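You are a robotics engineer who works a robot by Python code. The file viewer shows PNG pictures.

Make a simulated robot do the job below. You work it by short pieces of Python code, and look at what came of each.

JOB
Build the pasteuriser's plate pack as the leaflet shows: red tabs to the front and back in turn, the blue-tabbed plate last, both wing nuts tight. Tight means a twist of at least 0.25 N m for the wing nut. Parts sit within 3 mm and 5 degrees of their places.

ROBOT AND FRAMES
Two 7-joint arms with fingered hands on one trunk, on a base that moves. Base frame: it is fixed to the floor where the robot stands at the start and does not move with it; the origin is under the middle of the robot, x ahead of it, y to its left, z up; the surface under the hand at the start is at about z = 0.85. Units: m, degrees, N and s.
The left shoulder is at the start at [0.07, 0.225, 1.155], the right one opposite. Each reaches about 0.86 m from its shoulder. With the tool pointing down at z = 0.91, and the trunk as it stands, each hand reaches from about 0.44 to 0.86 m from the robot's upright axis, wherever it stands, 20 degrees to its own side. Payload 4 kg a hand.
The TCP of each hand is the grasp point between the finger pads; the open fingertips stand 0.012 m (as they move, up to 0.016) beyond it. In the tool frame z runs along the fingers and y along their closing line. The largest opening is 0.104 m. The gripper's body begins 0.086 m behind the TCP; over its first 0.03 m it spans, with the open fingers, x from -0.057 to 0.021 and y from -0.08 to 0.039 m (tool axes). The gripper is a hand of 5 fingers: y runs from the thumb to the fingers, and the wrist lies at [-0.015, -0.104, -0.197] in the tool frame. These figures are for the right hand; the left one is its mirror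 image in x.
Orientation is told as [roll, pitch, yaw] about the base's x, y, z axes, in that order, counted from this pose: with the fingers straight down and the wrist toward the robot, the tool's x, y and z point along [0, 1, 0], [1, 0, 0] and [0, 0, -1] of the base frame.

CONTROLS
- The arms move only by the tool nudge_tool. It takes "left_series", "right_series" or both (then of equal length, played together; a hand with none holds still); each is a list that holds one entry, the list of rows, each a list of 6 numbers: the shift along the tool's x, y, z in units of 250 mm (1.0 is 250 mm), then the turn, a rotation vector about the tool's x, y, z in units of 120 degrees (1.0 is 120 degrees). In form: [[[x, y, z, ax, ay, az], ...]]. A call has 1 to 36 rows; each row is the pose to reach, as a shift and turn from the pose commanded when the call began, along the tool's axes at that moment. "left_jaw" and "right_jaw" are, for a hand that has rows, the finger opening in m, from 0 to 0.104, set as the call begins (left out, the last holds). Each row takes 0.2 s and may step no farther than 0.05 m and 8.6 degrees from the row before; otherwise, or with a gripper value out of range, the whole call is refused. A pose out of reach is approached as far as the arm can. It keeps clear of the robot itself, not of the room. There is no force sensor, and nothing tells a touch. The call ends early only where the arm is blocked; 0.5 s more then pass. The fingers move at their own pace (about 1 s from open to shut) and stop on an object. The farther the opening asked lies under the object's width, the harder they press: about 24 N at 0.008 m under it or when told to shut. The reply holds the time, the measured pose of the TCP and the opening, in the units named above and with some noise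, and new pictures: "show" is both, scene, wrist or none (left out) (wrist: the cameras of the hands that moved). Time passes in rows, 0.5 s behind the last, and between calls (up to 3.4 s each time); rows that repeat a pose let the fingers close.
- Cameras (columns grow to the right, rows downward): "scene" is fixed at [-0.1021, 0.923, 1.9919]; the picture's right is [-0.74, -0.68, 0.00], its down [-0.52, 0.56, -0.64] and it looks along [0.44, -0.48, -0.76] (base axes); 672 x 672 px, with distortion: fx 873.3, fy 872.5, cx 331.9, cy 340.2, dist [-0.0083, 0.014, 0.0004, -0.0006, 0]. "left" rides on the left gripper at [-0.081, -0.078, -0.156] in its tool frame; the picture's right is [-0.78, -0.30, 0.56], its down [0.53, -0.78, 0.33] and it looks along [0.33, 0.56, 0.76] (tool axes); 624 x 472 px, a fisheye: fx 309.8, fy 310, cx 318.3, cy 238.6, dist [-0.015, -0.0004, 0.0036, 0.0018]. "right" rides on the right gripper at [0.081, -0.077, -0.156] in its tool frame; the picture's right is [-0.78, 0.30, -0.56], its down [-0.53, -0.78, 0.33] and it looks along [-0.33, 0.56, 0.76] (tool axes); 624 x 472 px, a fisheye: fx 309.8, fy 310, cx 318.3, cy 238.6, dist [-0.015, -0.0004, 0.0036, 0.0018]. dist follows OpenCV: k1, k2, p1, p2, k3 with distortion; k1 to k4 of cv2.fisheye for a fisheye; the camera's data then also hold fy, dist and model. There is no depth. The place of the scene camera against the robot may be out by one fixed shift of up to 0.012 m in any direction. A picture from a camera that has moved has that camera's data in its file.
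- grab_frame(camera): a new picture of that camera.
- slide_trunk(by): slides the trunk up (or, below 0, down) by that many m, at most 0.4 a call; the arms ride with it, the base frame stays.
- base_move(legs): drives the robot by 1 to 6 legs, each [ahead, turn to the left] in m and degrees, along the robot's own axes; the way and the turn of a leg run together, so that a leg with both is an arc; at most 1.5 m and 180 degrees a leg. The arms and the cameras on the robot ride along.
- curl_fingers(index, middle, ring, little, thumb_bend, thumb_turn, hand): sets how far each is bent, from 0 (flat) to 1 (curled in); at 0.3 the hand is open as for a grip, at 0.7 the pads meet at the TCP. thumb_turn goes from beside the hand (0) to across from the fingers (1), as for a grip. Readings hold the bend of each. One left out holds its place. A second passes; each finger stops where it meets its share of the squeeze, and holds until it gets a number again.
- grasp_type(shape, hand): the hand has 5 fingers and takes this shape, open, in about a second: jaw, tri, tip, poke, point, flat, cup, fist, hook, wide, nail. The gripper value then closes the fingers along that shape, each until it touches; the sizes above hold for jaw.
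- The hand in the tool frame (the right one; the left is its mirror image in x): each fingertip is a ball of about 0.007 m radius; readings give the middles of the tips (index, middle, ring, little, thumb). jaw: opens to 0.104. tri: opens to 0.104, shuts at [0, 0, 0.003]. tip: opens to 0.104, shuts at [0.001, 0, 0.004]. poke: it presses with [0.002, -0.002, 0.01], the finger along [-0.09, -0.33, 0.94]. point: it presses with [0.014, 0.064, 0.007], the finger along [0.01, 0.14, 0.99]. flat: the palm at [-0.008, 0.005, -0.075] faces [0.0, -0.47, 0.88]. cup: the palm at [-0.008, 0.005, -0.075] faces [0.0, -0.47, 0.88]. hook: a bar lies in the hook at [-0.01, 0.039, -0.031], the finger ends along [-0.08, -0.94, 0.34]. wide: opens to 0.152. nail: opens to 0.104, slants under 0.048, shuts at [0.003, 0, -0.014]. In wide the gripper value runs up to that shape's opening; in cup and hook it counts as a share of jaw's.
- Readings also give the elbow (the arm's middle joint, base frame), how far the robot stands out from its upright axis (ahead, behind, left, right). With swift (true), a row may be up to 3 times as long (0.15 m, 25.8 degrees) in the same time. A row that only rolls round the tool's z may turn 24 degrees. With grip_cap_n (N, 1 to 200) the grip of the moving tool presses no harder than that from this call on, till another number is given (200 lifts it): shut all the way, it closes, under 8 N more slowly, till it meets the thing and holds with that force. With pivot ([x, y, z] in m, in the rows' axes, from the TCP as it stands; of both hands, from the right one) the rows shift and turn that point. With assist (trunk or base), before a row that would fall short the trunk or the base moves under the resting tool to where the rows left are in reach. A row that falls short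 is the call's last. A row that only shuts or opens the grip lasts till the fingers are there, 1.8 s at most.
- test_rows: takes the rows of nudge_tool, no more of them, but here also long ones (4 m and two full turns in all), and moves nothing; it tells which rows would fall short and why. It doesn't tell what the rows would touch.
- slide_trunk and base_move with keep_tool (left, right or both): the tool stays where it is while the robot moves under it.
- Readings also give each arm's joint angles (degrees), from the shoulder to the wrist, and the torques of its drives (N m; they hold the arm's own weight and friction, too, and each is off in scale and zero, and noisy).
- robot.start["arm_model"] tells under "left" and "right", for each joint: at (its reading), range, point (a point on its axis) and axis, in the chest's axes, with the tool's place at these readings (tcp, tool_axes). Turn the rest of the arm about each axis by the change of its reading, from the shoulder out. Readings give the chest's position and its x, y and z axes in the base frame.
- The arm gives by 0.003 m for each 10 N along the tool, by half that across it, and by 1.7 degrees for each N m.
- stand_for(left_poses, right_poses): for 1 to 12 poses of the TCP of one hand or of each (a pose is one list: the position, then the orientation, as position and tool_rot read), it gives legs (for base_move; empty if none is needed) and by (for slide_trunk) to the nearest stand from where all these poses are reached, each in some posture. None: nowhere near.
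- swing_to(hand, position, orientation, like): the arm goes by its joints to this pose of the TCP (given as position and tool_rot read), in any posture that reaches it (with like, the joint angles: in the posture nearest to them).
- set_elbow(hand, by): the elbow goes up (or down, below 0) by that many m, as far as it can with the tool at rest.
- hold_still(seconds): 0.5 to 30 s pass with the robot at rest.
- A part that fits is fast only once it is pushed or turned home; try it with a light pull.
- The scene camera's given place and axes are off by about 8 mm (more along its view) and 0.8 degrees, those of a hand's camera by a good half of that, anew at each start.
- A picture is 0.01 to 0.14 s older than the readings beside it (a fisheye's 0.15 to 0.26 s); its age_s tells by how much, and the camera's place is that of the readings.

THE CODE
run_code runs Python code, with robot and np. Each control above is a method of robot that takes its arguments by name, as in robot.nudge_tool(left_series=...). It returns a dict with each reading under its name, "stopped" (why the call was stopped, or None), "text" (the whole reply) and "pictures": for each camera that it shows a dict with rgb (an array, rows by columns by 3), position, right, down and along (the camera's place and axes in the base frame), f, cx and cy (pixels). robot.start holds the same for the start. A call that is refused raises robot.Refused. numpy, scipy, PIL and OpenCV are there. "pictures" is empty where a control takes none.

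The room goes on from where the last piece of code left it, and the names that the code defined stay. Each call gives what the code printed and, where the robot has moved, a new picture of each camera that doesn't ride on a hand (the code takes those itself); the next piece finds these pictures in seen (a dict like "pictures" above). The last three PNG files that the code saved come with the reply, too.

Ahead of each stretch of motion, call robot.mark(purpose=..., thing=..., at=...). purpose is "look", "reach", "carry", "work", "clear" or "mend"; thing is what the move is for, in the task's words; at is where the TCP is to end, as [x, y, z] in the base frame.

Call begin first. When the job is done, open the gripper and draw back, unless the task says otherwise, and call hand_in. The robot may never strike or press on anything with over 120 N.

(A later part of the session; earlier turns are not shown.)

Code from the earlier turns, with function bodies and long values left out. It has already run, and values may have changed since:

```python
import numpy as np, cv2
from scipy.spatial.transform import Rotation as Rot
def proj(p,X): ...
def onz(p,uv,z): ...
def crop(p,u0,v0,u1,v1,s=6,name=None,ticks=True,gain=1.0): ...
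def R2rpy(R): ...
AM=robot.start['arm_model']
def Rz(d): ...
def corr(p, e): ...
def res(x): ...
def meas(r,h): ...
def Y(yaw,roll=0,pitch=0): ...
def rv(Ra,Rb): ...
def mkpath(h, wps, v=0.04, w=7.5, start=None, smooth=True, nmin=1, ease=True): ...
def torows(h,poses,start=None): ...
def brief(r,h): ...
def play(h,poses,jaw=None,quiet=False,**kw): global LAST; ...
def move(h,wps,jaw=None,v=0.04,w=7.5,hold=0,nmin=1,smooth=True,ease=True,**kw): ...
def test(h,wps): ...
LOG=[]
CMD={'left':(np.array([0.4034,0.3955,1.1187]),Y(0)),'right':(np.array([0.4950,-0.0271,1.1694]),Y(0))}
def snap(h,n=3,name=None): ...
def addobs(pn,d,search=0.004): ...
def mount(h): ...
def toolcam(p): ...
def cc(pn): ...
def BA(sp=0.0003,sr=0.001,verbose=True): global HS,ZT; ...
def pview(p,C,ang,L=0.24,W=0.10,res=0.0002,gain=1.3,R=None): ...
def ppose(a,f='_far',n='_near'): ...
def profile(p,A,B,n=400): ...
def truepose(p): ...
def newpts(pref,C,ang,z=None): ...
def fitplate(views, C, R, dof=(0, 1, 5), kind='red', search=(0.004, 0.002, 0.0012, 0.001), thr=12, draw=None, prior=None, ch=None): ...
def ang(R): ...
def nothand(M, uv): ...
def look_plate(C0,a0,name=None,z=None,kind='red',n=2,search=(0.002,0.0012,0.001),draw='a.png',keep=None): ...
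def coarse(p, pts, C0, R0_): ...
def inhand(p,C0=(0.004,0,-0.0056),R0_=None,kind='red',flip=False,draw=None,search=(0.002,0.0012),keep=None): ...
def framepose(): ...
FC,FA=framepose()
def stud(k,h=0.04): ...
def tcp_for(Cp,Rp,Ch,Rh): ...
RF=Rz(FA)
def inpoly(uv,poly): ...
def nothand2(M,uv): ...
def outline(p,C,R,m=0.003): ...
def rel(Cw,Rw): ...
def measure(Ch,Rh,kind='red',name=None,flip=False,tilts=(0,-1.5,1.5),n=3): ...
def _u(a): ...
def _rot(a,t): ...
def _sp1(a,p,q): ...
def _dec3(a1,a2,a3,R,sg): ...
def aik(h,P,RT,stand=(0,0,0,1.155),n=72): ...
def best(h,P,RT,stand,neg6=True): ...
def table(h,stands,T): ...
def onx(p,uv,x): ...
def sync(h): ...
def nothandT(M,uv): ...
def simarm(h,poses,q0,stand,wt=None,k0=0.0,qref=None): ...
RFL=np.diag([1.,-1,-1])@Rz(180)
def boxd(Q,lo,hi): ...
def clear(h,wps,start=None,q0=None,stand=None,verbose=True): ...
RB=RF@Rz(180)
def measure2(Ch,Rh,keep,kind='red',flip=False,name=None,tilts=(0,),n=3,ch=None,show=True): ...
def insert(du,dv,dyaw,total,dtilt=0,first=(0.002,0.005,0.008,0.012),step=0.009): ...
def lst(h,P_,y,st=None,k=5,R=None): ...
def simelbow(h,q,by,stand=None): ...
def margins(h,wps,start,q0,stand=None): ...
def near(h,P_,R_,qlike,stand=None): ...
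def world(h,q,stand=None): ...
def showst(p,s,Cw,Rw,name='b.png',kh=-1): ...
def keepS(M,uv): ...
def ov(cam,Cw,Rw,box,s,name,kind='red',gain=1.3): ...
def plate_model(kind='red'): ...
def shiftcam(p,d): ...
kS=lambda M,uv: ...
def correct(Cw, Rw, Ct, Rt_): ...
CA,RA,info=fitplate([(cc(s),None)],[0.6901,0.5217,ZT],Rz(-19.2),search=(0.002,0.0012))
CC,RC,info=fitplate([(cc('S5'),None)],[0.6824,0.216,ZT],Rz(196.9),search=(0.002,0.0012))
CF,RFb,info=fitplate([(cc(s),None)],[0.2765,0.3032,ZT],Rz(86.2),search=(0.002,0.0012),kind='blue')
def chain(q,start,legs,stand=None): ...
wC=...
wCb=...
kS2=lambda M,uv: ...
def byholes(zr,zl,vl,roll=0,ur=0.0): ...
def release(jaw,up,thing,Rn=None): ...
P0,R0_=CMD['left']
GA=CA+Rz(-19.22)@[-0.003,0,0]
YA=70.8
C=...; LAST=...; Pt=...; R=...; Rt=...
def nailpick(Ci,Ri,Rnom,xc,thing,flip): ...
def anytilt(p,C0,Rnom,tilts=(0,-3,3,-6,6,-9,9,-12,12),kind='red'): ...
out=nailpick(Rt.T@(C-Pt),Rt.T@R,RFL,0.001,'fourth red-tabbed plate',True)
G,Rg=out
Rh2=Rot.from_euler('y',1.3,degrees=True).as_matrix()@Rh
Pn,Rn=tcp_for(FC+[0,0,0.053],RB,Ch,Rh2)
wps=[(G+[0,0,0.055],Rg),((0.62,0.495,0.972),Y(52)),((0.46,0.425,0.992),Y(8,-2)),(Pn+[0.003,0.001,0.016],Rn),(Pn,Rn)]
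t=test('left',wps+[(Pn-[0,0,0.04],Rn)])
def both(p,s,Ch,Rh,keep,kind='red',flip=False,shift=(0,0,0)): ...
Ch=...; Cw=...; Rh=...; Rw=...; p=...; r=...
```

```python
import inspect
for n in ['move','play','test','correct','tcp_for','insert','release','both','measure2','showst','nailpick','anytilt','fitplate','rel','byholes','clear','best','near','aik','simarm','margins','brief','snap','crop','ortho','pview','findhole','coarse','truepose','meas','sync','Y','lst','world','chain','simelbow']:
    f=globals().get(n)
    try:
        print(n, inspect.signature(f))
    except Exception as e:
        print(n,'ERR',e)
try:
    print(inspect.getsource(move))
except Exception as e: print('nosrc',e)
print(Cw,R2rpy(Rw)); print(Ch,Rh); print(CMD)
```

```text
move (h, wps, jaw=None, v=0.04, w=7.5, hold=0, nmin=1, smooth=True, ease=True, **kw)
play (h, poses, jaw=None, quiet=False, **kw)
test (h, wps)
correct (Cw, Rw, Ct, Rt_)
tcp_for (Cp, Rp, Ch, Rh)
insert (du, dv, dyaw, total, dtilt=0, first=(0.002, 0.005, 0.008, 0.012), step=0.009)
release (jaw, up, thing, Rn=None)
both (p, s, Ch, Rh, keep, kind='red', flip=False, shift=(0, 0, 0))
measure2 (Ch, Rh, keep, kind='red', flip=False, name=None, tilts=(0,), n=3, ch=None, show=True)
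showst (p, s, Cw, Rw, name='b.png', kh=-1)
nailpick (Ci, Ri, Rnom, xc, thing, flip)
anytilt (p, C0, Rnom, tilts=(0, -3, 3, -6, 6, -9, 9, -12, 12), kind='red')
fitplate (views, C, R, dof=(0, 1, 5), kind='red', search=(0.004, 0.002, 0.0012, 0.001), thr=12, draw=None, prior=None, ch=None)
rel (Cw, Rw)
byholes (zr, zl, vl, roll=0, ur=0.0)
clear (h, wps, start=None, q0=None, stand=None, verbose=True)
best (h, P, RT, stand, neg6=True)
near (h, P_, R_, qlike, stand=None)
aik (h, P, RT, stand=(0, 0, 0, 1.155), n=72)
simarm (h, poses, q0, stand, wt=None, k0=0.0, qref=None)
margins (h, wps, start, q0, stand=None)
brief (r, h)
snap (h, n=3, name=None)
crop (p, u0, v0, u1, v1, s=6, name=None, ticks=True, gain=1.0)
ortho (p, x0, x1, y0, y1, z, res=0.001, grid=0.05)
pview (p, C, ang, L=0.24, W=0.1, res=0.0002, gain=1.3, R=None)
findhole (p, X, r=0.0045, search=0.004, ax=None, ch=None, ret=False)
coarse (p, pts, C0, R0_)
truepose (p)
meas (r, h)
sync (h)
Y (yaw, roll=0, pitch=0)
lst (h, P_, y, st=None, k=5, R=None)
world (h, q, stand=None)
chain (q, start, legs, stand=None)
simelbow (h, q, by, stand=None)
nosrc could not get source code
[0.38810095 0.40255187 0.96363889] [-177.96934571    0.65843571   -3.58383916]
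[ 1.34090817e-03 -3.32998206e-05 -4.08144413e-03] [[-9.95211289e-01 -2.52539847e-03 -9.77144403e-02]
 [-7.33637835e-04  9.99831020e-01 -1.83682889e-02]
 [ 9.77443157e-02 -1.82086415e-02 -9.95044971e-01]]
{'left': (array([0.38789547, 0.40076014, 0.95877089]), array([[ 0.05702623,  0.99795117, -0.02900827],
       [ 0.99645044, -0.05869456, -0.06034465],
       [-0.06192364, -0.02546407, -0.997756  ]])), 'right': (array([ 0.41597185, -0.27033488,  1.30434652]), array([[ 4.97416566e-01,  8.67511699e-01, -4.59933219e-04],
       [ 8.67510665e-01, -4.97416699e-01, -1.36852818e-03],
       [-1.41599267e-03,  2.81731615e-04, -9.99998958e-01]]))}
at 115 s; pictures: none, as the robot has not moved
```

```python
import dis
def dsrc(f):
    out=[];line=None
    for i in dis.get_instructions(f):
        if i.opname in('RESUME','CACHE','PRECALL','PUSH_NULL','COPY_FREE_VARS','MAKE_CELL'): continue
        if i.starts_line: out.append('\n')
        a=i.argrepr
        if i.opname.startswith('STORE'): a='->'+a
        elif i.opname.startswith('CALL'): a='call%d'%(i.arg or 0)
        elif i.opname.startswith('BUILD'): a=i.opname[6:].lower()+str(i.arg)
        elif not a: a=i.opname.lower()
        out.append(a[:40]+' ')
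    return ''.join(out)
for n in ['correct','insert','release','nailpick','both','play']:
    print('==',n,dsrc(globals()[n]))
```

```text
== correct 
CMD 'left' binary_subscr unpack_sequence ->P0, R0_ Rt_, Rw T @ ->D np array + NULL|self Ct call1 D, P0 Cw - @ + D, R0_ @ tuple2 return_value 
== insert 
CMD 'left' binary_subscr unpack_sequence ->P0, R0_ P0 RF du, dv 0 list3 @ + ->P0 Rz + NULL dyaw call1 Rot from_rotvec + NULL|self RF 0 np radians + NULL|self dtilt call1 0 list3 @ call1 as_matrix + NULL|self call0 @ R0_ @ ->R1 
int + NULL np ceil + NULL|self total, first -1 binary_subscr - 0.002 - step / call1 call1 ->n list + NULL first call1 list + NULL np linspace + NULL|self first -1 binary_subscr total 0.002 - n 1 + call3 1 None binary_slice call1 + total list1 + ->ds 
play + NULL 'left' ds get_iter d swap list0 swap get_iter to L2 ->d, P0 0 0 d list3 - R1 tuple2 list_append to L1 end_for pop_top swap ->d call2 return_value 
swap pop_top 
swap ->d reraise 
== release 
CMD 'left' binary_subscr unpack_sequence ->P0, R0_ 
robot mark + NULL|self 'clear' thing, P0 0 0 up list3 + get_iter a swap list0 swap get_iter to L2 ->a float + NULL a call1 list_append to L1 end_for pop_top swap ->a ('purpose', 'thing', 'at') call3 pop_top 
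play + NULL 'left' P0, R0_ tuple2 list1 jaw 200 True ('jaw', 'grip_cap_n', 'quiet') call5 ->r print + NULL 'opened' r 'time' binary_subscr r 'left_finger_gap' binary_subscr r 'left_fingertips' binary_subscr 0 binary_subscr r 'left_fingertips' binary_subscr 4 binary_subscr call5 pop_top 
r return_value 
swap pop_top 
swap ->a reraise 
== nailpick 
CMD 'left' binary_subscr unpack_sequence ->P0, R0_ Rot from_matrix + NULL|self Ri, Rnom T @ call1 as_rotvec + NULL|self call0 2 binary_subscr ->dz, R0_ Rot from_rotvec + NULL|self 0 0 dz list3 call1 as_matrix + NULL|self call0 @ ->Rg 
P0, R0_ np array + NULL|self Ci 0 binary_subscr xc - Ci 1 binary_subscr Ci 2 binary_subscr list3 call1 @ + ->G 
robot mark + NULL|self 'reach' thing, G list0 (0, 0, 0.006) list_extend - get_iter a swap list0 swap get_iter to L2 ->a float + NULL a call1 list_append to L1 end_for pop_top swap ->a ('purpose', 'thing', 'at') call3 pop_top 
play + NULL 'left' (0.009, 0.0035, -0.0006, -0.0036) get_iter z swap list0 swap get_iter to L4 ->z, G 0 0 z list3 + Rg tuple2 list_append to L3 end_for pop_top swap ->z True ('quiet',) call3 ->r 
play + NULL 'left' (-0.0066, -0.0086, -0.0091, -0.0091) get_iter z swap list0 swap get_iter to L6 ->z, G 0 0 z list3 + Rg tuple2 list_append to L5 end_for pop_top swap ->z 0.0 6 ('jaw', 'grip_cap_n') call4 ->r 
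0.045 r 'left_finger_gap' binary_subscr swap copy bool(<) to L7 0.053 bool(<) to L9 to L8 pop_top print + NULL 'pinch missed' call1 pop_top None 
robot mark + NULL|self 'carry' thing, G list0 (0, 0, 0.012) list_extend + get_iter a swap list0 swap get_iter to L11 ->a float + NULL a call1 list_append to L10 end_for pop_top swap ->a ('purpose', 'thing', 'at') call3 pop_top 
play + NULL 'left' (-0.0091, -0.006, -0.002, 0.003, 0.008,  get_iter z swap list0 swap get_iter to L13 ->z, G 0 0 z list3 + Rg tuple2 list_append to L12 end_for pop_top swap ->z 0.0 18 ('jaw', 'grip_cap_n') call4 ->r 
G, Rg tuple2 return_value 
swap pop_top 
swap ->a reraise 
swap pop_top 
swap ->z reraise 
swap pop_top 
swap ->z reraise 
swap pop_top 
swap ->a reraise 
swap pop_top 
swap ->z reraise 
== both 
truepose + NULL p call1 unpack_sequence ->Pt, Rt meas + NULL LAST 'left' call2 unpack_sequence ->P2, R2 Pt, Rt Ch @ + P2 + R2, Ch @ + 2 / ->Cw Rot from_matrix + NULL|self np array + NULL|self Rt, R2 list2 call1 call1 mean + NULL|self call0 as_matrix + NULL|self call0 Rh @ ->Rw, flip to_bool to L1 Rz + NULL 180 call1 to L2 np eye + NULL|self 3 call1 ->F 
flip to_bool to L3 -1 to L4 1 ->sg 
sg tuple1 <code object <lambda> at 0x7f39ee50b4b0, make_function closure ->ks 
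fitplate + NULL cc + NULL s call1 ks tuple2 list1 Cw, Rw (0, 1) (0.002, 0.001) 6 kind ('dof', 'search', 'thr', 'kind') call7 unpack_sequence ->C2 ->R2 ->info print + NULL 'mean      :' rel + NULL Cw, Rw F @ call2 call2 pop_top print + NULL 'by scene  :' rel + NULL C2 R2, F @ call2 info 'n' binary_subscr info 'med' binary_subscr call4 pop_top 
Cw, Rw tuple2 return_value 
== play 
range + NULL 0 len + NULL poses call1 36 call3 get_iter to L4 ->i 
poses, i i 36 + binary_slice ->ch, h '_series' + torows + NULL h, ch call2 list1 map1 ->a 
jaw to L2 i 0 bool(==) to L2 float + NULL jaw call1 a, h '_jaw' + -> 
robot nudge_tool () map0 a dict_merge kw dict_merge call1 ->r, r ->LAST LOG append + NULL|self r call1 pop_top 
ch -1 binary_subscr 0 binary_subscr copy + NULL|self call0 ch -1 binary_subscr 1 binary_subscr copy + NULL|self call0 tuple2 CMD h -> 
r 'stopped' binary_subscr to_bool to L3 to L1 print + NULL 'STOPPED' r 'text' binary_subscr None 600 binary_slice call2 pop_top pop_top to L5 
end_for pop_top 
quiet to_bool to L6 brief + NULL r h call2 pop_top 
r return_value
at 115 s; pictures: none, as the robot has not moved
```

```python
Pn,Rn=correct(Cw,Rw,FC+[0,0,0.047],RB)
print(Pn,R2rpy(Rn), CMD['left'][0])
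robot.mark(purpose='carry',thing='plate 4 (red tab to the back)',at=[float(a) for a in Pn-[0,0,0.0345]])
ps=[(Pn-[0,0,d],Rn) for d in (-0.002,0.0,0.002,0.0045,0.007,0.010,0.013,0.013)]
r=play('left',ps)
Pins=Pn.copy()
out=measure2(Ch,Rh,nothand2,flip=True)
print(type(out),len(out))
```

```text
[0.38762718 0.40057335 0.95257687] [-5.58473291  0.80792585 -3.60632666] [0.38789547 0.40076014 0.95877089]
left t 117.1 pos [0.3874 0.4014 0.9395] rot [-5.6, 0.8, -3.7] err mm [-0.2  0.8 -0.1] deg [-0.02 -0.01 -0.09] gap 0.0502 stopped None
   q [-27.1, 4.5, 83.2, 123.2, 57.7, -92.5, -29.4] tq [-3.55, 9.19, 4.98, 7.91, 0.48, 0.83, -0.08] elbow [0.069, 0.2735, 0.9959]
   bend [0.59, 1.0, 1.0, 1.0, 0.39, 1.0] tips [[-0.0011, 0.031, -0.0132], [0.0088, -0.0018, -0.0591], [0.0255, -0.0038, -0.0646], [0.0363, -0.0046, -0.0699], [-0.0008, -0.0325, -0.0117]]
in hand [ 1.18  0.13 -4.15] change [-0.16  0.16 -0.07] [ 0.21 -0.92 -0.35] {'n': 161, 'med': 0.12, 'sd': array([0.04, 0.07, 0.14, 2.76, 1.91, 0.7 ]), 'bias': array([ 0.23, -0.48,  0.06, -0.  ])}
by picture: right hole-tip [-0.98 -0.5  -7.63] left hole-tip [ -1.01   0.66 -10.32] rot [0.09 0.91 0.39]
by reading: right hole-tip [ 0.43 -0.44 -7.52] left hole-tip [  0.4    0.72 -10.21] rot [-0.01  0.91  0.39]
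<class 'tuple'> 4
at 117 s; pictures: scene, a.png, b.png
```

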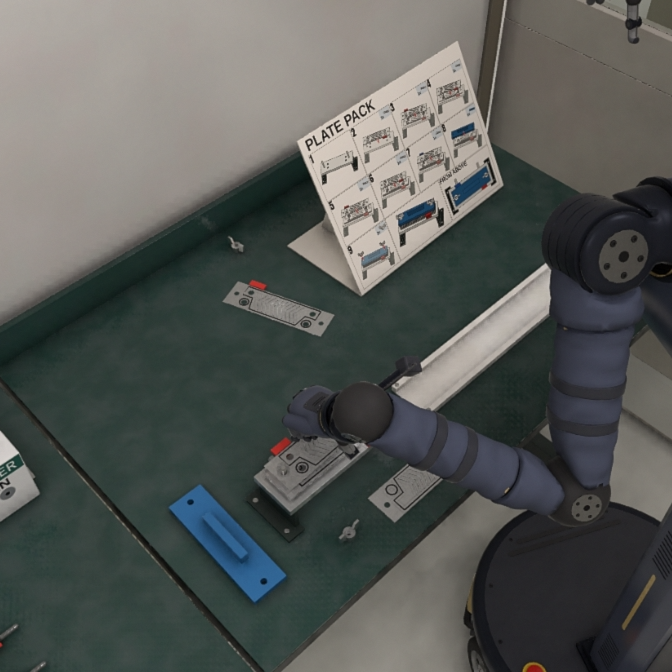

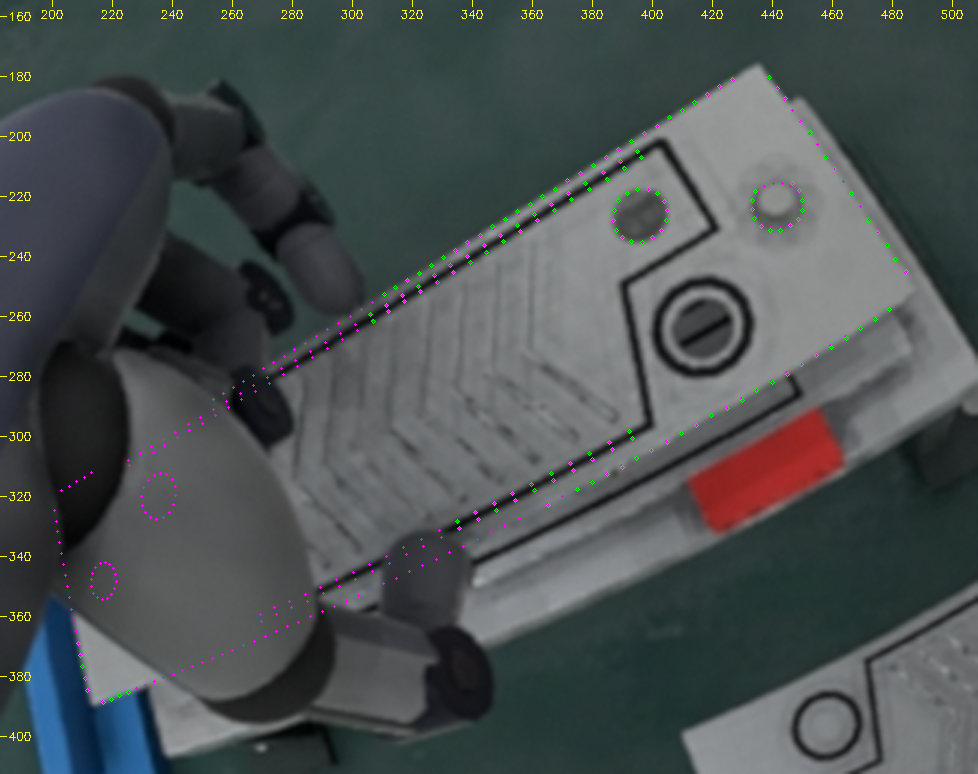

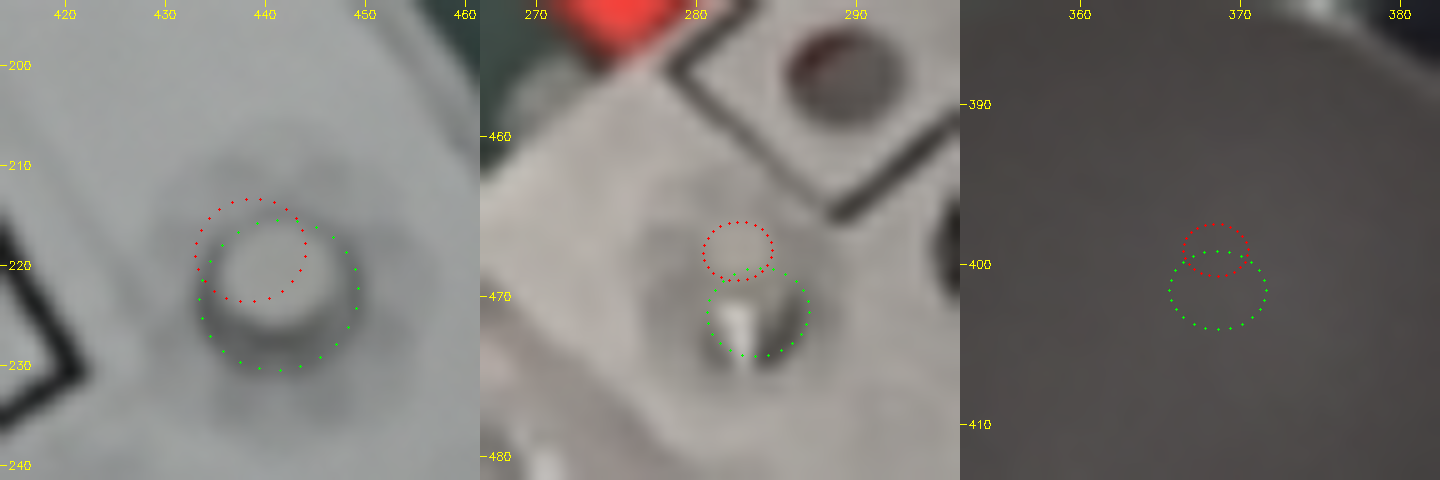

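```python
P0,R0_=CMD['left']
R1=Rot.from_rotvec(RF@[0,np.radians(-0.6),0]).as_matrix()@R0_
# check sign of the levelling on the plate
Cw2,Rw2=out[2],out[3]
print([np.shape(o) for o in out])
print(rel(P0+R1@Ch,R1@out[1]@Rz(180)) if np.shape(out[1])==(3,3) else None)
```

```text
[(3,), (3, 3), (), ()]
right hole-tip [-0.28 -0.7  -8.42] left hole-tip [-0.29  0.74 -9.29] rot [-0.01  0.29  0.49]
at 117 s; pictures: none, as the robot has not moved
```

```python
Ch,Rh=out[0],out[1]
r=play('left',[(P0-[0,0,d],R1) for d in (0.006,0.013,0.018,0.0205)])
r=release(0.060,0.05,'plate 4 (red tab to the back)')
p=snap('left'); s=robot.grab_frame(camera='scene')['pictures']['scene']
crop(p,180,150,520,420,3,'a.png'); crop(s,220,380,400,550,5,'b.png',gain=1.3)
```

```text
left t 118.2 pos [0.387  0.4002 0.919 ] rot [-5.0, 0.8, -3.8] err mm [-0.6 -0.4 -0.1] deg [-0.02 -0.   -0.2 ] gap 0.0498 stopped None
   q [-26.1, 2.4, 82.0, 121.5, 55.5, -90.1, -32.8] tq [-3.38, 8.34, 4.65, 8.37, 0.45, 0.72, -0.08] elbow [0.0673, 0.2598, 0.9898]
   bend [0.59, 1.0, 1.0, 1.0, 0.39, 1.0] tips [[-0.0011, 0.031, -0.0132], [0.0088, -0.0018, -0.0591], [0.0255, -0.0038, -0.0646], [0.0363, -0.0046, -0.0699], [-0.0008, -0.0313, -0.0127]]
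opened 119.5 0.0597 [-0.0006, 0.0369, -0.0048] [-0.0001, -0.0376, -0.0062]
at 120 s; pictures: scene, a.png, b.png
```

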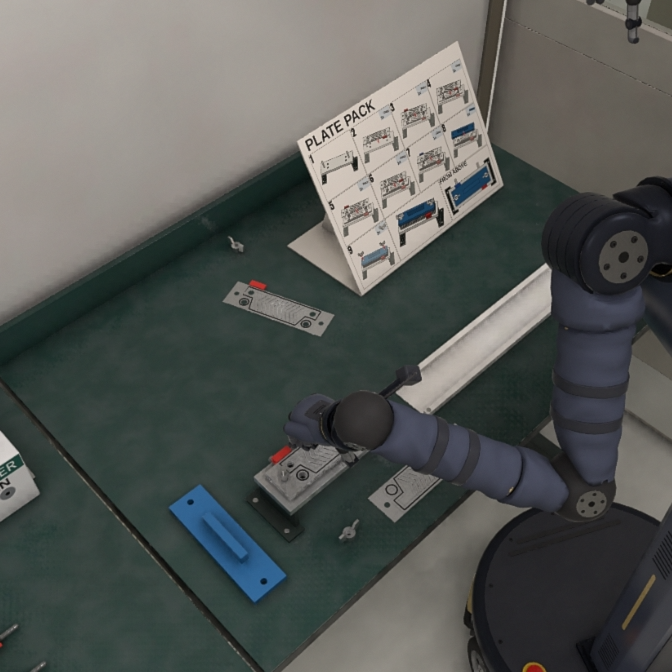

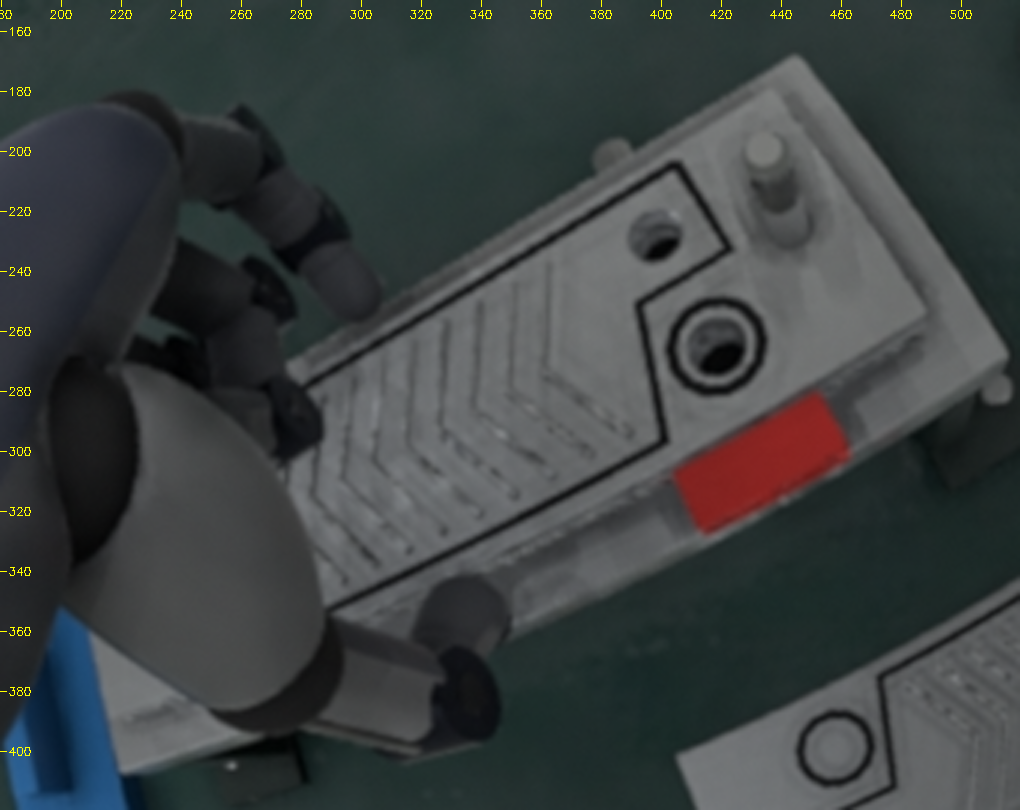

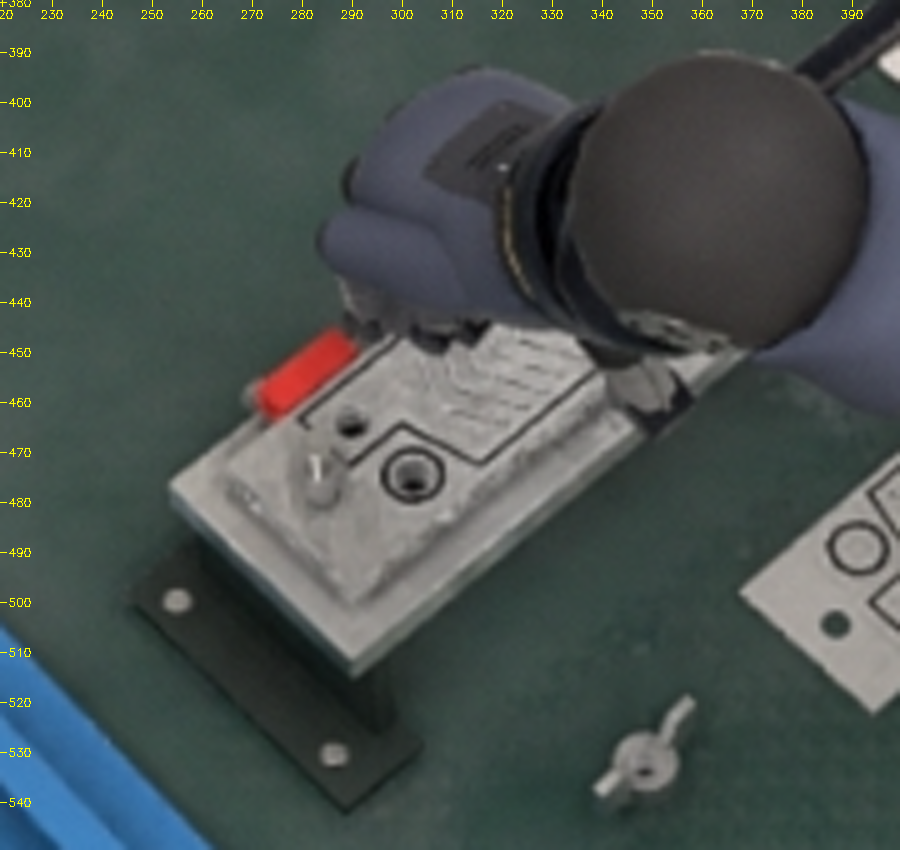

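```python
for nm in ('wC','wCb'):
    w=globals().get(nm)
    print(nm)
    for a in w: print('  ',np.round(a[0],3),np.round(R2rpy(a[1]),1))
print(CC,RC)
print(dsrc(mkpath)[:2500]); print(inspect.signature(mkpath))
print(AM['left'] if isinstance(AM,dict) else AM)
```

```text
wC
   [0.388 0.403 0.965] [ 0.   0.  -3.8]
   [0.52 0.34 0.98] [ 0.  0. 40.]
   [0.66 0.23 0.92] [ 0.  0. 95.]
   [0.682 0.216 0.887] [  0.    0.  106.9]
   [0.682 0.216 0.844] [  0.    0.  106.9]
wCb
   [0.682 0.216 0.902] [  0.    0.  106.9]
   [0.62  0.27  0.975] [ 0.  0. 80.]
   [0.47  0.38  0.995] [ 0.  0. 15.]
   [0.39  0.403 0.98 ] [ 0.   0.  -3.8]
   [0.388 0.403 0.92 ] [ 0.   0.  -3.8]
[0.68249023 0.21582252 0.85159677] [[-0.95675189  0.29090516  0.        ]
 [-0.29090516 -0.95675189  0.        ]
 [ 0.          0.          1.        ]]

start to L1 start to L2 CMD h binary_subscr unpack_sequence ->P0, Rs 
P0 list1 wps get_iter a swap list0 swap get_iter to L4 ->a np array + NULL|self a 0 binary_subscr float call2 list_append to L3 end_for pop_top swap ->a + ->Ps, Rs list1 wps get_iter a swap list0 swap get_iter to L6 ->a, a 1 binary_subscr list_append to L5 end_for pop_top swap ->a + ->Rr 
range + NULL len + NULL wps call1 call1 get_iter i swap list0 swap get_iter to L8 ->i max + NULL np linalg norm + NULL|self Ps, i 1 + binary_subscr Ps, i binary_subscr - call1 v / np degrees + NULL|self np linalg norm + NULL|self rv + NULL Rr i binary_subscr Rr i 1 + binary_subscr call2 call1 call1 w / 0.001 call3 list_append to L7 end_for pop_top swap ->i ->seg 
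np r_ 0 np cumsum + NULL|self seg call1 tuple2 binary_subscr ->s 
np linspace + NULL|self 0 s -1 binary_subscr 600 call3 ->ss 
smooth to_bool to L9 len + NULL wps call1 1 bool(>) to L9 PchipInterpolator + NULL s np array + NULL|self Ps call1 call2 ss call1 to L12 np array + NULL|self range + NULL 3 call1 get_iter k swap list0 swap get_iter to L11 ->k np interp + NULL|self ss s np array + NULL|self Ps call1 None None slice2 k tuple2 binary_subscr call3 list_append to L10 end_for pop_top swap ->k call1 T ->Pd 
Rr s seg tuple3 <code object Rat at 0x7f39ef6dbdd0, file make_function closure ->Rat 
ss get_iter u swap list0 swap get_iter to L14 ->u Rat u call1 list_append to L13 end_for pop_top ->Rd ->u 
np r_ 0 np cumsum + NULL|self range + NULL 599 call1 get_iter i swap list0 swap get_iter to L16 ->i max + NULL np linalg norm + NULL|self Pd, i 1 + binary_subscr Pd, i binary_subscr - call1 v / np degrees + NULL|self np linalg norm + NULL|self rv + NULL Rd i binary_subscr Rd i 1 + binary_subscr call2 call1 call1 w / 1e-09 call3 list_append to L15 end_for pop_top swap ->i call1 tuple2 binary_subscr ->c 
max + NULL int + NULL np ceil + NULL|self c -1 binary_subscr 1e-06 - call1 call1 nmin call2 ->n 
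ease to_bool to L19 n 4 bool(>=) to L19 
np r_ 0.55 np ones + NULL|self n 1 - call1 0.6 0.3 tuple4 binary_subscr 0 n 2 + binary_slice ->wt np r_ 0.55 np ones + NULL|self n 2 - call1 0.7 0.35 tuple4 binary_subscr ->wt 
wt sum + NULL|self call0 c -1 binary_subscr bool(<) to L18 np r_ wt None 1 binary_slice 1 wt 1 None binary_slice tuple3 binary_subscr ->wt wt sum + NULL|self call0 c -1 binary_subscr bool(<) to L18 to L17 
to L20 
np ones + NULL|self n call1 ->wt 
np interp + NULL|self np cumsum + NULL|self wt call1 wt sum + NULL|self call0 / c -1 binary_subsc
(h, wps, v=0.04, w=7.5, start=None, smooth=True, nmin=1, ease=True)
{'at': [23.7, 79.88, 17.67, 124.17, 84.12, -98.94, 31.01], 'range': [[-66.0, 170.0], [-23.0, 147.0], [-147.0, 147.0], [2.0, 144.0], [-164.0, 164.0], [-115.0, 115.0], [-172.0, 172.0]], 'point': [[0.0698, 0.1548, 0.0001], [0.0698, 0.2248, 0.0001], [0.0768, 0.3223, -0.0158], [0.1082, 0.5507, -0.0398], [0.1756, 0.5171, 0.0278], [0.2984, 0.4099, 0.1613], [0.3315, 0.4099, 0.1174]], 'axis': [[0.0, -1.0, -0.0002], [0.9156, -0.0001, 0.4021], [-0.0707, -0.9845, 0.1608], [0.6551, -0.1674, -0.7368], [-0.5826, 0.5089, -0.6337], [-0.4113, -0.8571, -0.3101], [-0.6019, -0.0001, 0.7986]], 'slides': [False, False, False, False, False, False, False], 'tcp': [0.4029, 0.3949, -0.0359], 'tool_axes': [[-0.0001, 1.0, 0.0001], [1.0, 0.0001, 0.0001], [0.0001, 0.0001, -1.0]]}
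at 120 s; pictures: none, as the robot has not moved
```

```python
print(dsrc(clear))
s=robot.grab_frame(camera='scene')['pictures']['scene']
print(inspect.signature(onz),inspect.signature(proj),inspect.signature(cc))
sc=cc(s)
for uv in [(362,294),(503,185),(288,244)]:
    print(uv,onz(sc,uv,0.85) if True else None)
```

```text
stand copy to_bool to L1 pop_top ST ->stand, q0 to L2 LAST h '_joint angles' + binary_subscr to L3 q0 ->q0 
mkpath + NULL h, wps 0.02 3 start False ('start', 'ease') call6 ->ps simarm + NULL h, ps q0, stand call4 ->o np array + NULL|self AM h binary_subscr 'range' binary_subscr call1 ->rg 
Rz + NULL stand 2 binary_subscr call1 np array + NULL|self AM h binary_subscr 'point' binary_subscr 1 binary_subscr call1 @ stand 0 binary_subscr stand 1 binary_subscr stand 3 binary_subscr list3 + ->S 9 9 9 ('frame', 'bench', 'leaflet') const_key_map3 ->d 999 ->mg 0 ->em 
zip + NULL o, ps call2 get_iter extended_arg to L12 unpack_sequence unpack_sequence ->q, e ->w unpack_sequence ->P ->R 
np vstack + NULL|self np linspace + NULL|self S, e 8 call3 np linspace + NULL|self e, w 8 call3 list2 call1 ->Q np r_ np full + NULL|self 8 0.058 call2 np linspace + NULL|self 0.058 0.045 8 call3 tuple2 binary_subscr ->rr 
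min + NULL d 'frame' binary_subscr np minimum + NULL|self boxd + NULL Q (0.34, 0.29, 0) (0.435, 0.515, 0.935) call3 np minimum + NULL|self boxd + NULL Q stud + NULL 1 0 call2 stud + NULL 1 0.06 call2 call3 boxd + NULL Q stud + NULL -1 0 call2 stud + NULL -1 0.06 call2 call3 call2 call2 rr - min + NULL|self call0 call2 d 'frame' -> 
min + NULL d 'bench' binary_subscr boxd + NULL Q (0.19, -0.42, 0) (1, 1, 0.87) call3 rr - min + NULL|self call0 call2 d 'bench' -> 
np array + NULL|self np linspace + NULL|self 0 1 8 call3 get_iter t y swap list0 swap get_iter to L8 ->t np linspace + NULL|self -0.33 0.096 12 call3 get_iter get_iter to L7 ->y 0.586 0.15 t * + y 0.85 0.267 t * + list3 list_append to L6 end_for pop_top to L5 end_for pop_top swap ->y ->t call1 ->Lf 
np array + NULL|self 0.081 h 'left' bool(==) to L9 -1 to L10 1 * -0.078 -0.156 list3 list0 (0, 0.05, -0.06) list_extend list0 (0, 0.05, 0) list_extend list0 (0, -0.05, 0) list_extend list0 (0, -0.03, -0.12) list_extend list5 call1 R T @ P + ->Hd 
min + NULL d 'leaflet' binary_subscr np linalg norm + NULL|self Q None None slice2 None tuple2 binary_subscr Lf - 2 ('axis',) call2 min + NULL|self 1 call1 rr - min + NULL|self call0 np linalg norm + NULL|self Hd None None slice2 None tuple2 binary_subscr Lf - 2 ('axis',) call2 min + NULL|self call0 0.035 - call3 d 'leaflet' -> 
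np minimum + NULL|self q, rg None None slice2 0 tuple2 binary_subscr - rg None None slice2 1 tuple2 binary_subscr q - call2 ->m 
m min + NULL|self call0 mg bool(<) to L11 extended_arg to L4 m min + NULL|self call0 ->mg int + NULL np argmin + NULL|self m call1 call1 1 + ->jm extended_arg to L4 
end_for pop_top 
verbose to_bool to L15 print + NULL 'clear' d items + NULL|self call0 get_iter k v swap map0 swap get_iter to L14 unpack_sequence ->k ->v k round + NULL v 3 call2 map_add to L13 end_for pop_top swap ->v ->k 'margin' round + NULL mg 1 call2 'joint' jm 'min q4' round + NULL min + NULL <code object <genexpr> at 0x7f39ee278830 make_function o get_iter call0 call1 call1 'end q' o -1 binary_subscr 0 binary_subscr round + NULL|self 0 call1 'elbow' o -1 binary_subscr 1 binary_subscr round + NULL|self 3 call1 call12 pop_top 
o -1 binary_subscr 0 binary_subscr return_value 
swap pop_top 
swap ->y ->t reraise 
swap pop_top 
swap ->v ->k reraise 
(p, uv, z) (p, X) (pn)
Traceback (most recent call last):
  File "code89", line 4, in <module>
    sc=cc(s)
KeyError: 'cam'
at 120 s; pictures: none, as the robot has not moved
```

```python
s=snap('scene'); sc=cc(s)
A_=onz(sc,(362,294),0.85);B_=onz(sc,(503,185),0.85)
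print(A_,B_,onz(sc,(288,244),0.85))
for z in (1.05,1.08,1.117,1.15):
    print(z,onz(sc,(298,142),z),onz(sc,(458,41),z))
for w in (wC,):
    q=clear('left',w)
    clear('left',wCb,start=w[-1],q0=q)
crop(s,200,20,520,360,3,'a.png')
```

```text
[[0.59418954 0.08912213 0.85      ]] [[ 0.58278199 -0.3304268   0.85      ]] [[0.78552259 0.08488939 0.85      ]]
1.05 [[0.79946461 0.03115029 1.05      ]] [[ 0.78992617 -0.42094109  1.05      ]]
1.08 [[0.77059811 0.05918386 1.08      ]] [[ 0.76136216 -0.37857036  1.08      ]]
1.117 [[0.73499609 0.0937586  1.117     ]] [[ 0.72613321 -0.32631312  1.117     ]]
1.15 [[0.70324294 0.12459553 1.15      ]] [[ 0.69471281 -0.27970531  1.15      ]]
clear {'frame': np.float64(0.065), 'bench': np.float64(0.04), 'leaflet': np.float64(-0.029)} margin 8.0 joint 6 min q4 56 end q [  39.    8.   35.   56.  -53. -100.   99.] elbow [0.388 0.099 1.047]
clear {'frame': np.float64(0.06), 'bench': np.float64(0.043), 'leaflet': np.float64(-0.023)} margin 4.8 joint 6 min q4 59 end q [-20.  -0.  85. 124.  49. -92. -39.] elbow [0.086 0.23  0.979]
at 120 s; pictures: a.png
```

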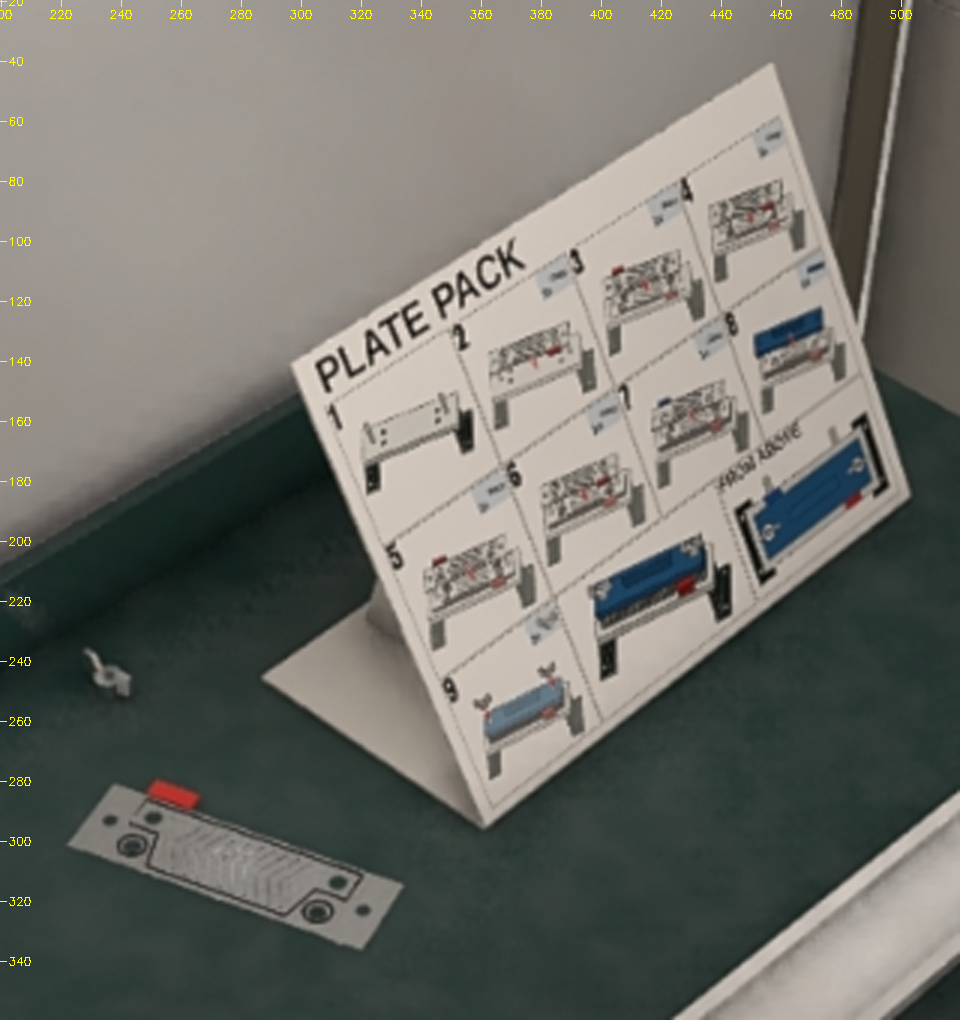

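```python
for i,r in enumerate(LOG):
    try:
        print(i,round(r['time'],1),np.round(r['left_position'],3),np.round(r['left_tool_rot'],0),np.round(r['left_joint angles'],0),r['left_finger_gap'],np.round(r['chest'][:1] if False else 0,2))
    except Exception as e:
        print(i,'ERR',e,list(r.keys())[:40]); break
```

```text
0 0.9 [0.404 0.396 1.118] [ 0.  0. -0.] [ 24.  80.  18. 124.  84. -99.  31.] 0.1032 0
1 4.3 [0.616 0.387 0.925] [ -0.   0. -94.] [  74.   34.  -35.   30.   80. -108. -100.] 0.0619 0
2 5.8 [0.619 0.384 0.857] [  0.  -0. -94.] [  73.   29.  -36.   16.   77. -101. -111.] 0.0615 0
3 7.5 [0.594 0.339 0.862] [ -0.  -0. -94.] [  58.   36.  -32.   50.   84. -102.  -90.] 0.0661 0
4 8.5 [0.595 0.338 0.89 ] [  0.   0. -94.] [  60.   37.  -31.   52.   84. -104.  -88.] 0.0661 0
5 9.9 [0.579 0.303 0.872] [  0.   0. -90.] [ 52.  38. -29.  65.  85. -99. -77.] 0.0661 0
6 11.2 [0.579 0.302 0.859] [  0.   0. -90.] [ 51.  38. -29.  64.  84. -98. -78.] 0.0527 0
7 12.2 [0.579 0.301 0.851] [  0.   0. -90.] [ 50.  37. -29.  64.  84. -97. -79.] 0.0569 0
8 13.7 [0.579 0.301 0.846] [  0.   0. -90.] [ 50.  37. -30.  63.  84. -97. -80.] 0.0493 0
9 15.5 [0.58  0.302 0.885] [  0.   0. -90.] [  53.   38.  -29.   66.   85. -100.  -76.] 0.0493 0
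10 17.0 [0.579 0.302 0.847] [  0.   0. -90.] [ 50.  37. -29.  63.  84. -97. -80.] 0.026 0
11 18.3 [0.579 0.302 0.847] [  0.   0. -90.] [ 50.  37. -29.  64.  84. -97. -80.] 0.0161 0
12 19.2 [0.58  0.302 0.865] [  0.   0. -90.] [ 52.  37. -29.  65.  84. -98. -78.] 0.0161 0
13 20.9 [0.578 0.293 0.86 ] [  0.   0. -92.] [ 51.  37. -29.  65.  84. -99. -79.] 0.0586 0
14 22.0 [0.579 0.296 0.853] [  0.   0. -92.] [ 51.  36. -29.  63.  84. -98. -80.] 0.058 0
15 23.3 [0.579 0.295 0.845] [  0.   0. -92.] [ 50.  36. -30.  63.  83. -97. -81.] 0.0492 0
16 24.0 [0.579 0.295 0.845] [  0.   0. -92.] [ 50.  36. -30.  63.  83. -97. -81.] 0.049 0
17 25.2 [0.579 0.296 0.858] [  0.   0. -92.] [ 51.  36. -29.  64.  84. -98. -80.] 0.0497 0
18 26.0 [0.579 0.297 0.858] [  0.   0. -92.] [ 51.  36. -29.  64.  84. -98. -80.] 0.0497 0
19 30.6 [0.413 0.397 0.965] [-4.  1. -3.] [-10.  62.  31. 128.  68. -86.  20.] 0.0501 0
20 32.3 [0.388 0.397 0.953] [-7.  1. -4.] [-15.  55.  38. 130.  69. -88.  16.] 0.0501 0
21 33.5 [0.386 0.398 0.939] [-7.  1. -4.] [-16.  53.  38. 130.  68. -87.  14.] 0.0501 0
22 34.8 [0.388 0.397 0.908] [-7.  1. -4.] [-19.  50.  35. 129.  64. -84.  12.] 0.0501 0
23 36.6 [0.384 0.384 0.975] [  0.  -0. -10.] [-14.  59.  38. 134.  70. -90.  14.] 0.0599 0
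24 38.1 [0.385 0.384 1.05 ] [  0.  -0. -10.] [-14.  59.  38. 134.  70. -90.  14.] 0.0599 0
25 40.1 [0.525 0.142 1.049] [  0.   0. -40.] [-14.  59.  38. 134.  70. -90.  14.] 0.0599 0
26 41.0 [0.525 0.142 1.049] [  0.   0. -40.] [-14.  59.  38. 134.  70. -89.  14.] 0.095 0
27 44.2 [ 0.342 -0.28   0.895] [ -0.   0. -94.] [ 38.  14. -57. 107.  41. -76.   3.] 0.0746 0
28 45.2 [ 0.348 -0.281  0.867] [ -0.   0. -94.] [ 36.  15. -58. 105.  40. -72.   1.] 0.0746 0
29 46.9 [ 0.347 -0.281  0.867] [ -0.   0. -94.] [ 36.  15. -58. 105.  40. -72.   1.] 0.049 0
30 52.5 [0.389 0.406 0.962] [-0. -0. -4.] [-43.  13.  85. 131.  67. -88. -15.] 0.0487 0
31 54.5 [0.389 0.406 0.923] [-0.  0. -4.] [-42.   9.  80. 129.  63. -83. -20.] 0.0488 0
32 55.5 [0.39  0.405 0.944] [-0. -0. -4.] [-43.  11.  83. 130.  66. -85. -17.] 0.0728 0
33 56.8 [0.39  0.406 1.002] [-0. -0. -4.] [-42.  11.  83. 130.  66. -86. -17.] 0.0742 0
34 60.8 [ 0.365 -0.122  0.896] [ -0.   0. -94.] [ 11.  33. -37. 123.  44. -72. -15.] 0.0742 0
35 61.9 [ 0.365 -0.123  0.897] [  0.   0. -94.] [ 33.  47. -65. 123.  47. -56.   3.] 0.0742 0
36 62.9 [ 0.367 -0.123  0.867] [ -0.   0. -94.] [ 31.  46. -66. 119.  46. -52.   1.] 0.0742 0
37 64.6 [ 0.366 -0.123  0.867] [ -0.   0. -94.] [ 31.  46. -66. 119.  46. -52.   1.] 0.0473 0
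38 70.0 [0.387 0.424 0.964] [ -0.  -0. 177.] [  37.  112.  -82.  105.  110.  -82. -167.] 0.0449 0
39 71.1 [0.388 0.421 0.962] [  3.  -0. 178.] [  38.  112.  -83.  103.  113.  -81. -171.] 0.0449 0
40 73.2 [0.387 0.422 0.925] [  3.  -0. 177.] [  36.  108.  -86.  101.  112.  -77. -171.] 0.0449 0
41 74.3 [0.387 0.42  0.985] [   0.   -0. -178.] [  37.  115.  -80.  106.  114.  -84. -166.] 0.0756 0
42 75.2 [0.387 0.42  0.984] [   0.   -0. -178.] [  37.  115.  -80.  106.  114.  -84. -166.] 0.0898 0
43 80.4 [0.69  0.522 0.922] [ 0.  0. 71.] [ 20.  39.  46.  63. -17. -79.  46.] 0.0973 0
44 85.9 [0.69  0.522 0.922] [-0.  0. 71.] [ 20.  39.  46.  63. -17. -79.  46.] 0.101 0
45 89.2 [0.389 0.396 0.96 ] [11.  0. -4.] [-27.  -0.  79. 136.  43. -88. -32.] 0.0703 0
46 90.2 [0.388 0.4   0.938] [11.  0. -4.] [-30.  -2.  76. 133.  42. -82. -32.] 0.0703 0
47 91.7 [0.388 0.401 0.937] [11.  0. -4.] [-30.  -2.  76. 133.  42. -82. -32.] 0.0414 0
48 93.3 [0.388 0.401 0.937] [11.  0. -4.] [-30.  -2.  76. 133.  43. -82. -32.] 0.0839 0
49 94.3 [0.395 0.399 0.941] [11.  1. -8.] [-31.   1.  75. 132.  45. -83. -34.] 0.0727 0
50 96.0 [0.395 0.399 0.941] [11.  1. -8.] [-31.   1.  75. 132.  45. -83. -34.] 0.0509 0
51 97.8 [0.39  0.4   0.952] [ 4.  0. -4.] [-31.   3.  80. 130.  52. -87. -29.] 0.0508 0
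52 99.7 [0.39  0.402 0.925] [-0.  0. -4.] [-30.   2.  79. 125.  54. -85. -31.] 0.0506 0
53 101.2 [0.39  0.401 0.924] [ 0.  0. -4.] [-30.   2.  79. 125.  54. -85. -32.] 0.0739 0
54 104.2 [0.689 0.522 0.912] [ 0.  0. 71.] [ 17.  40.  44.  62. -14. -78.  48.] 0.0731 0
55 105.1 [0.689 0.522 0.912] [-0.  0. 71.] [ 17.  39.  44.  63. -14. -78.  48.] 0.0987 0
56 106.8 [0.688 0.523 0.867] [-0.  0. 71.] [ 17.  38.  44.  56. -15. -71.  51.] 0.058 0
57 107.9 [0.69  0.522 0.852] [-0. -0. 71.] [ 18.  38.  43.  52. -16. -68.  53.] 0.0579 0
58 109.2 [0.69  0.524 0.846] [-0.  0. 71.] [ 18.  38.  43.  51. -16. -67.  53.] 0.0494 0
59 110.9 [0.69  0.522 0.862] [-0.  0. 71.] [ 18.  38.  43.  55. -15. -70.  52.] 0.0496 0
60 115.4 [0.388 0.401 0.959] [-4.  2. -4.] [-28.   6.  84. 126.  57. -95. -26.] 0.0514 0
61 117.1 [0.387 0.401 0.94 ] [-6.  1. -4.] [-27.   4.  83. 123.  58. -92. -29.] 0.0502 0
62 118.2 [0.387 0.4   0.919] [-5.  1. -4.] [-26.   2.  82. 122.  56. -90. -33.] 0.0498 0
63 119.5 [0.387 0.4   0.919] [-5.  1. -4.] [-26.   2.  82. 122.  55. -90. -33.] 0.0597 0
at 120 s; pictures: none, as the robot has not moved
```

```python
q0=np.array(LAST['left_joint angles'])
yC=-73.1
Pc=np.array([CC[0],CC[1],0.867])
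lst('left',Pc,yC)
print('frame -183.8'); lst('left',FC+[0,0,0.05],-183.8); lst('left',FC+[0,0,0.01],-183.8)
print('F'); lst('left',[CF[0],CF[1],0.845],-183.8)
w1=[(CMD['left'][0]+[0,0,0.05],Y(-3.8)),([0.52,0.31,0.975],Y(-35)),([CC[0]-0.01,CC[1]+0.005,0.90],Y(-70)),(Pc,Y(yC))]
q1=clear('left',w1)
w2=[(Pc+[0,0,0.035],Y(yC)),([0.62,0.28,0.975],Y(-100)),([0.47,0.38,0.995],Y(-160)),(FC+[0,0,0.065],Y(-182)),(FC+[0,0,0.01],Y(-183.8))]
q2=clear('left',w2,start=(Pc-[0,0,0.022],Y(yC)),q0=q1)
print(margins('left',w2,(Pc-[0,0,0.022],Y(yC)),q1))
```

```text
[88, 26, 139, 63, -83, -73, -140, 8] [0.5  0.15 1.27]
    [66, 13, 103, 63, -41, -96, -128, 19] [0.47 0.1  1.16]
    [40, 16, 65, 63, 6, -105, -102, 10] [0.41 0.15 1.06]
    [20, 33, 30, 63, 52, -91, -79, 24] [0.36 0.27 1.04]
    [14, 57, -9, 63, 94, -66, -71, 49] [0.36 0.37 1.12]
    [62, 73, -98, 63, 146, -43, -87, 18] [0.41 0.38 1.24]
    [88, 26, 139, 63, 97, 73, 40, 8] [0.5  0.15 1.27]
    [68, 14, 106, 63, 134, 95, 50, 20] [0.47 0.1  1.17]
    [27, 25, 44, 63, -145, 99, 93, 16] [0.37 0.22 1.03]
    [14, 45, 12, 63, -107, 80, 107, 35] [0.36 0.33 1.07]
    [21, 67, -33, 63, -68, 56, 106, 59] [0.38 0.39 1.17]
    [85, 70, -132, 63, -13, 40, 82, 15] [0.43 0.36 1.26]
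frame -183.8
    [106, 24, 122, 108, -141, -53, 111, 23] [0.5  0.14 1.36]
    [83, 13, 111, 108, -116, -73, 94, 36] [0.49 0.08 1.25]
    [60, 8, 96, 108, -99, -96, 86, 19] [0.45 0.07 1.13]
    [116, 30, 127, 108, -159, -47, 125, 5] [0.48 0.19 1.4 ]
    [76, 112, -106, 108, 99, -95, -160, 12] [0.24 0.48 1.31]
    [13, 114, -66, 108, 117, -72, -168, 4] [0.31 0.44 1.41]
    [106, 24, 122, 108, 39, 53, -69, 25] [0.5  0.14 1.36]
    [68, 9, 101, 108, 76, 88, -92, 27] [0.47 0.07 1.17]
    [144, 48, 131, 108, -26, 48, -15, 16] [0.42 0.31 1.45]
    [102, 117, -121, 108, -89, 108, 21, 7] [0.21 0.49 1.25]
    [4, 115, -61, 108, -59, 68, 10, 32] [0.33 0.42 1.42]
    [-49, 140, -49, 108, -6, 45, -32, 7] [0.45 0.26 1.44]
    [100, 26, 128, 104, -138, -51, 112, 19] [0.5  0.15 1.33]
    [76, 12, 113, 104, -109, -75, 95, 34] [0.48 0.08 1.2 ]
    [49, 6, 94, 104, -88, -103, 90, 12] [0.41 0.08 1.08]
    [103, 28, 129, 104, -144, -48, 116, 18] [0.5  0.17 1.34]
    [64, 106, -104, 104, 102, -84, -162, 10] [0.27 0.47 1.32]
    [-48, 130, -43, 104, 160, -44, 161, 4] [0.44 0.3  1.41]
    [100, 26, 128, 104, 42, 51, -68, 19] [0.5  0.15 1.33]
    [61, 7, 102, 104, 83, 91, -89, 24] [0.45 0.07 1.13]
    [136, 52, 137, 104, -27, 45, -14, 10] [0.43 0.32 1.42]
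    [111, 116, -133, 104, -93, 105, 20, 10] [0.22 0.48 1.23]
    [-9, 112, -54, 104, -58, 62, 9, 35] [0.35 0.42 1.39]
F
    [85, 12, 144, 122, -101, -40, 91, 3] [0.49 0.07 1.24]
    [70, -3, 131, 122, -88, -62, 89, 16] [0.44 0.   1.17]
    [52, -15, 115, 122, -78, -85, 92, 8] [ 0.36 -0.03  1.09]
    [-54, 44, 23, 122, 67, -105, -146, 10] [0.14 0.45 1.14]
    [70, 97, -131, 122, 89, -62, -136, 16] [0.31 0.46 1.29]
    [-51, 107, -24, 122, 101, -39, -139, 15] [0.4  0.4  1.33]
    [85, 12, 144, 122, 79, 40, -89, 3] [0.49 0.07 1.24]
    [70, -3, 131, 122, 92, 62, -91, 16] [0.44 0.   1.17]
    [52, -15, 115, 122, 102, 85, -88, 8] [ 0.36 -0.03  1.09]
    [-54, 44, 23, 122, -113, 105, 34, 10] [0.14 0.45 1.14]
    [70, 97, -131, 122, -91, 62, 44, 16] [0.31 0.46 1.29]
    [-51, 107, -24, 122, -79, 39, 41, 15] [0.4  0.4  1.33]
clear {'frame': np.float64(0.03), 'bench': np.float64(0.08), 'leaflet': np.float64(0.053)} margin 15.0 joint 4 min q4 63 end q [ 16.  39.  20.  63.  64. -85. -75.] elbow [0.357 0.301 1.054]
clear {'frame': np.float64(0.031), 'bench': np.float64(0.126), 'leaflet': np.float64(0.045)} margin 0.0 joint 6 min q4 63 end q [ -65.   62.   46.  104.   85. -108. -160.] elbow [0.213 0.479 1.216]
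(np.float64(0.0), 1, np.float64(5.776585651387897), array([ -65.08102555,   61.75401176,   45.94314862,  104.42932005,
         84.88208394, -107.38860843, -160.44968615]), array([0.21396102, 0.47954996, 1.21704045]))
at 120 s; pictures: none, as the robot has not moved
```

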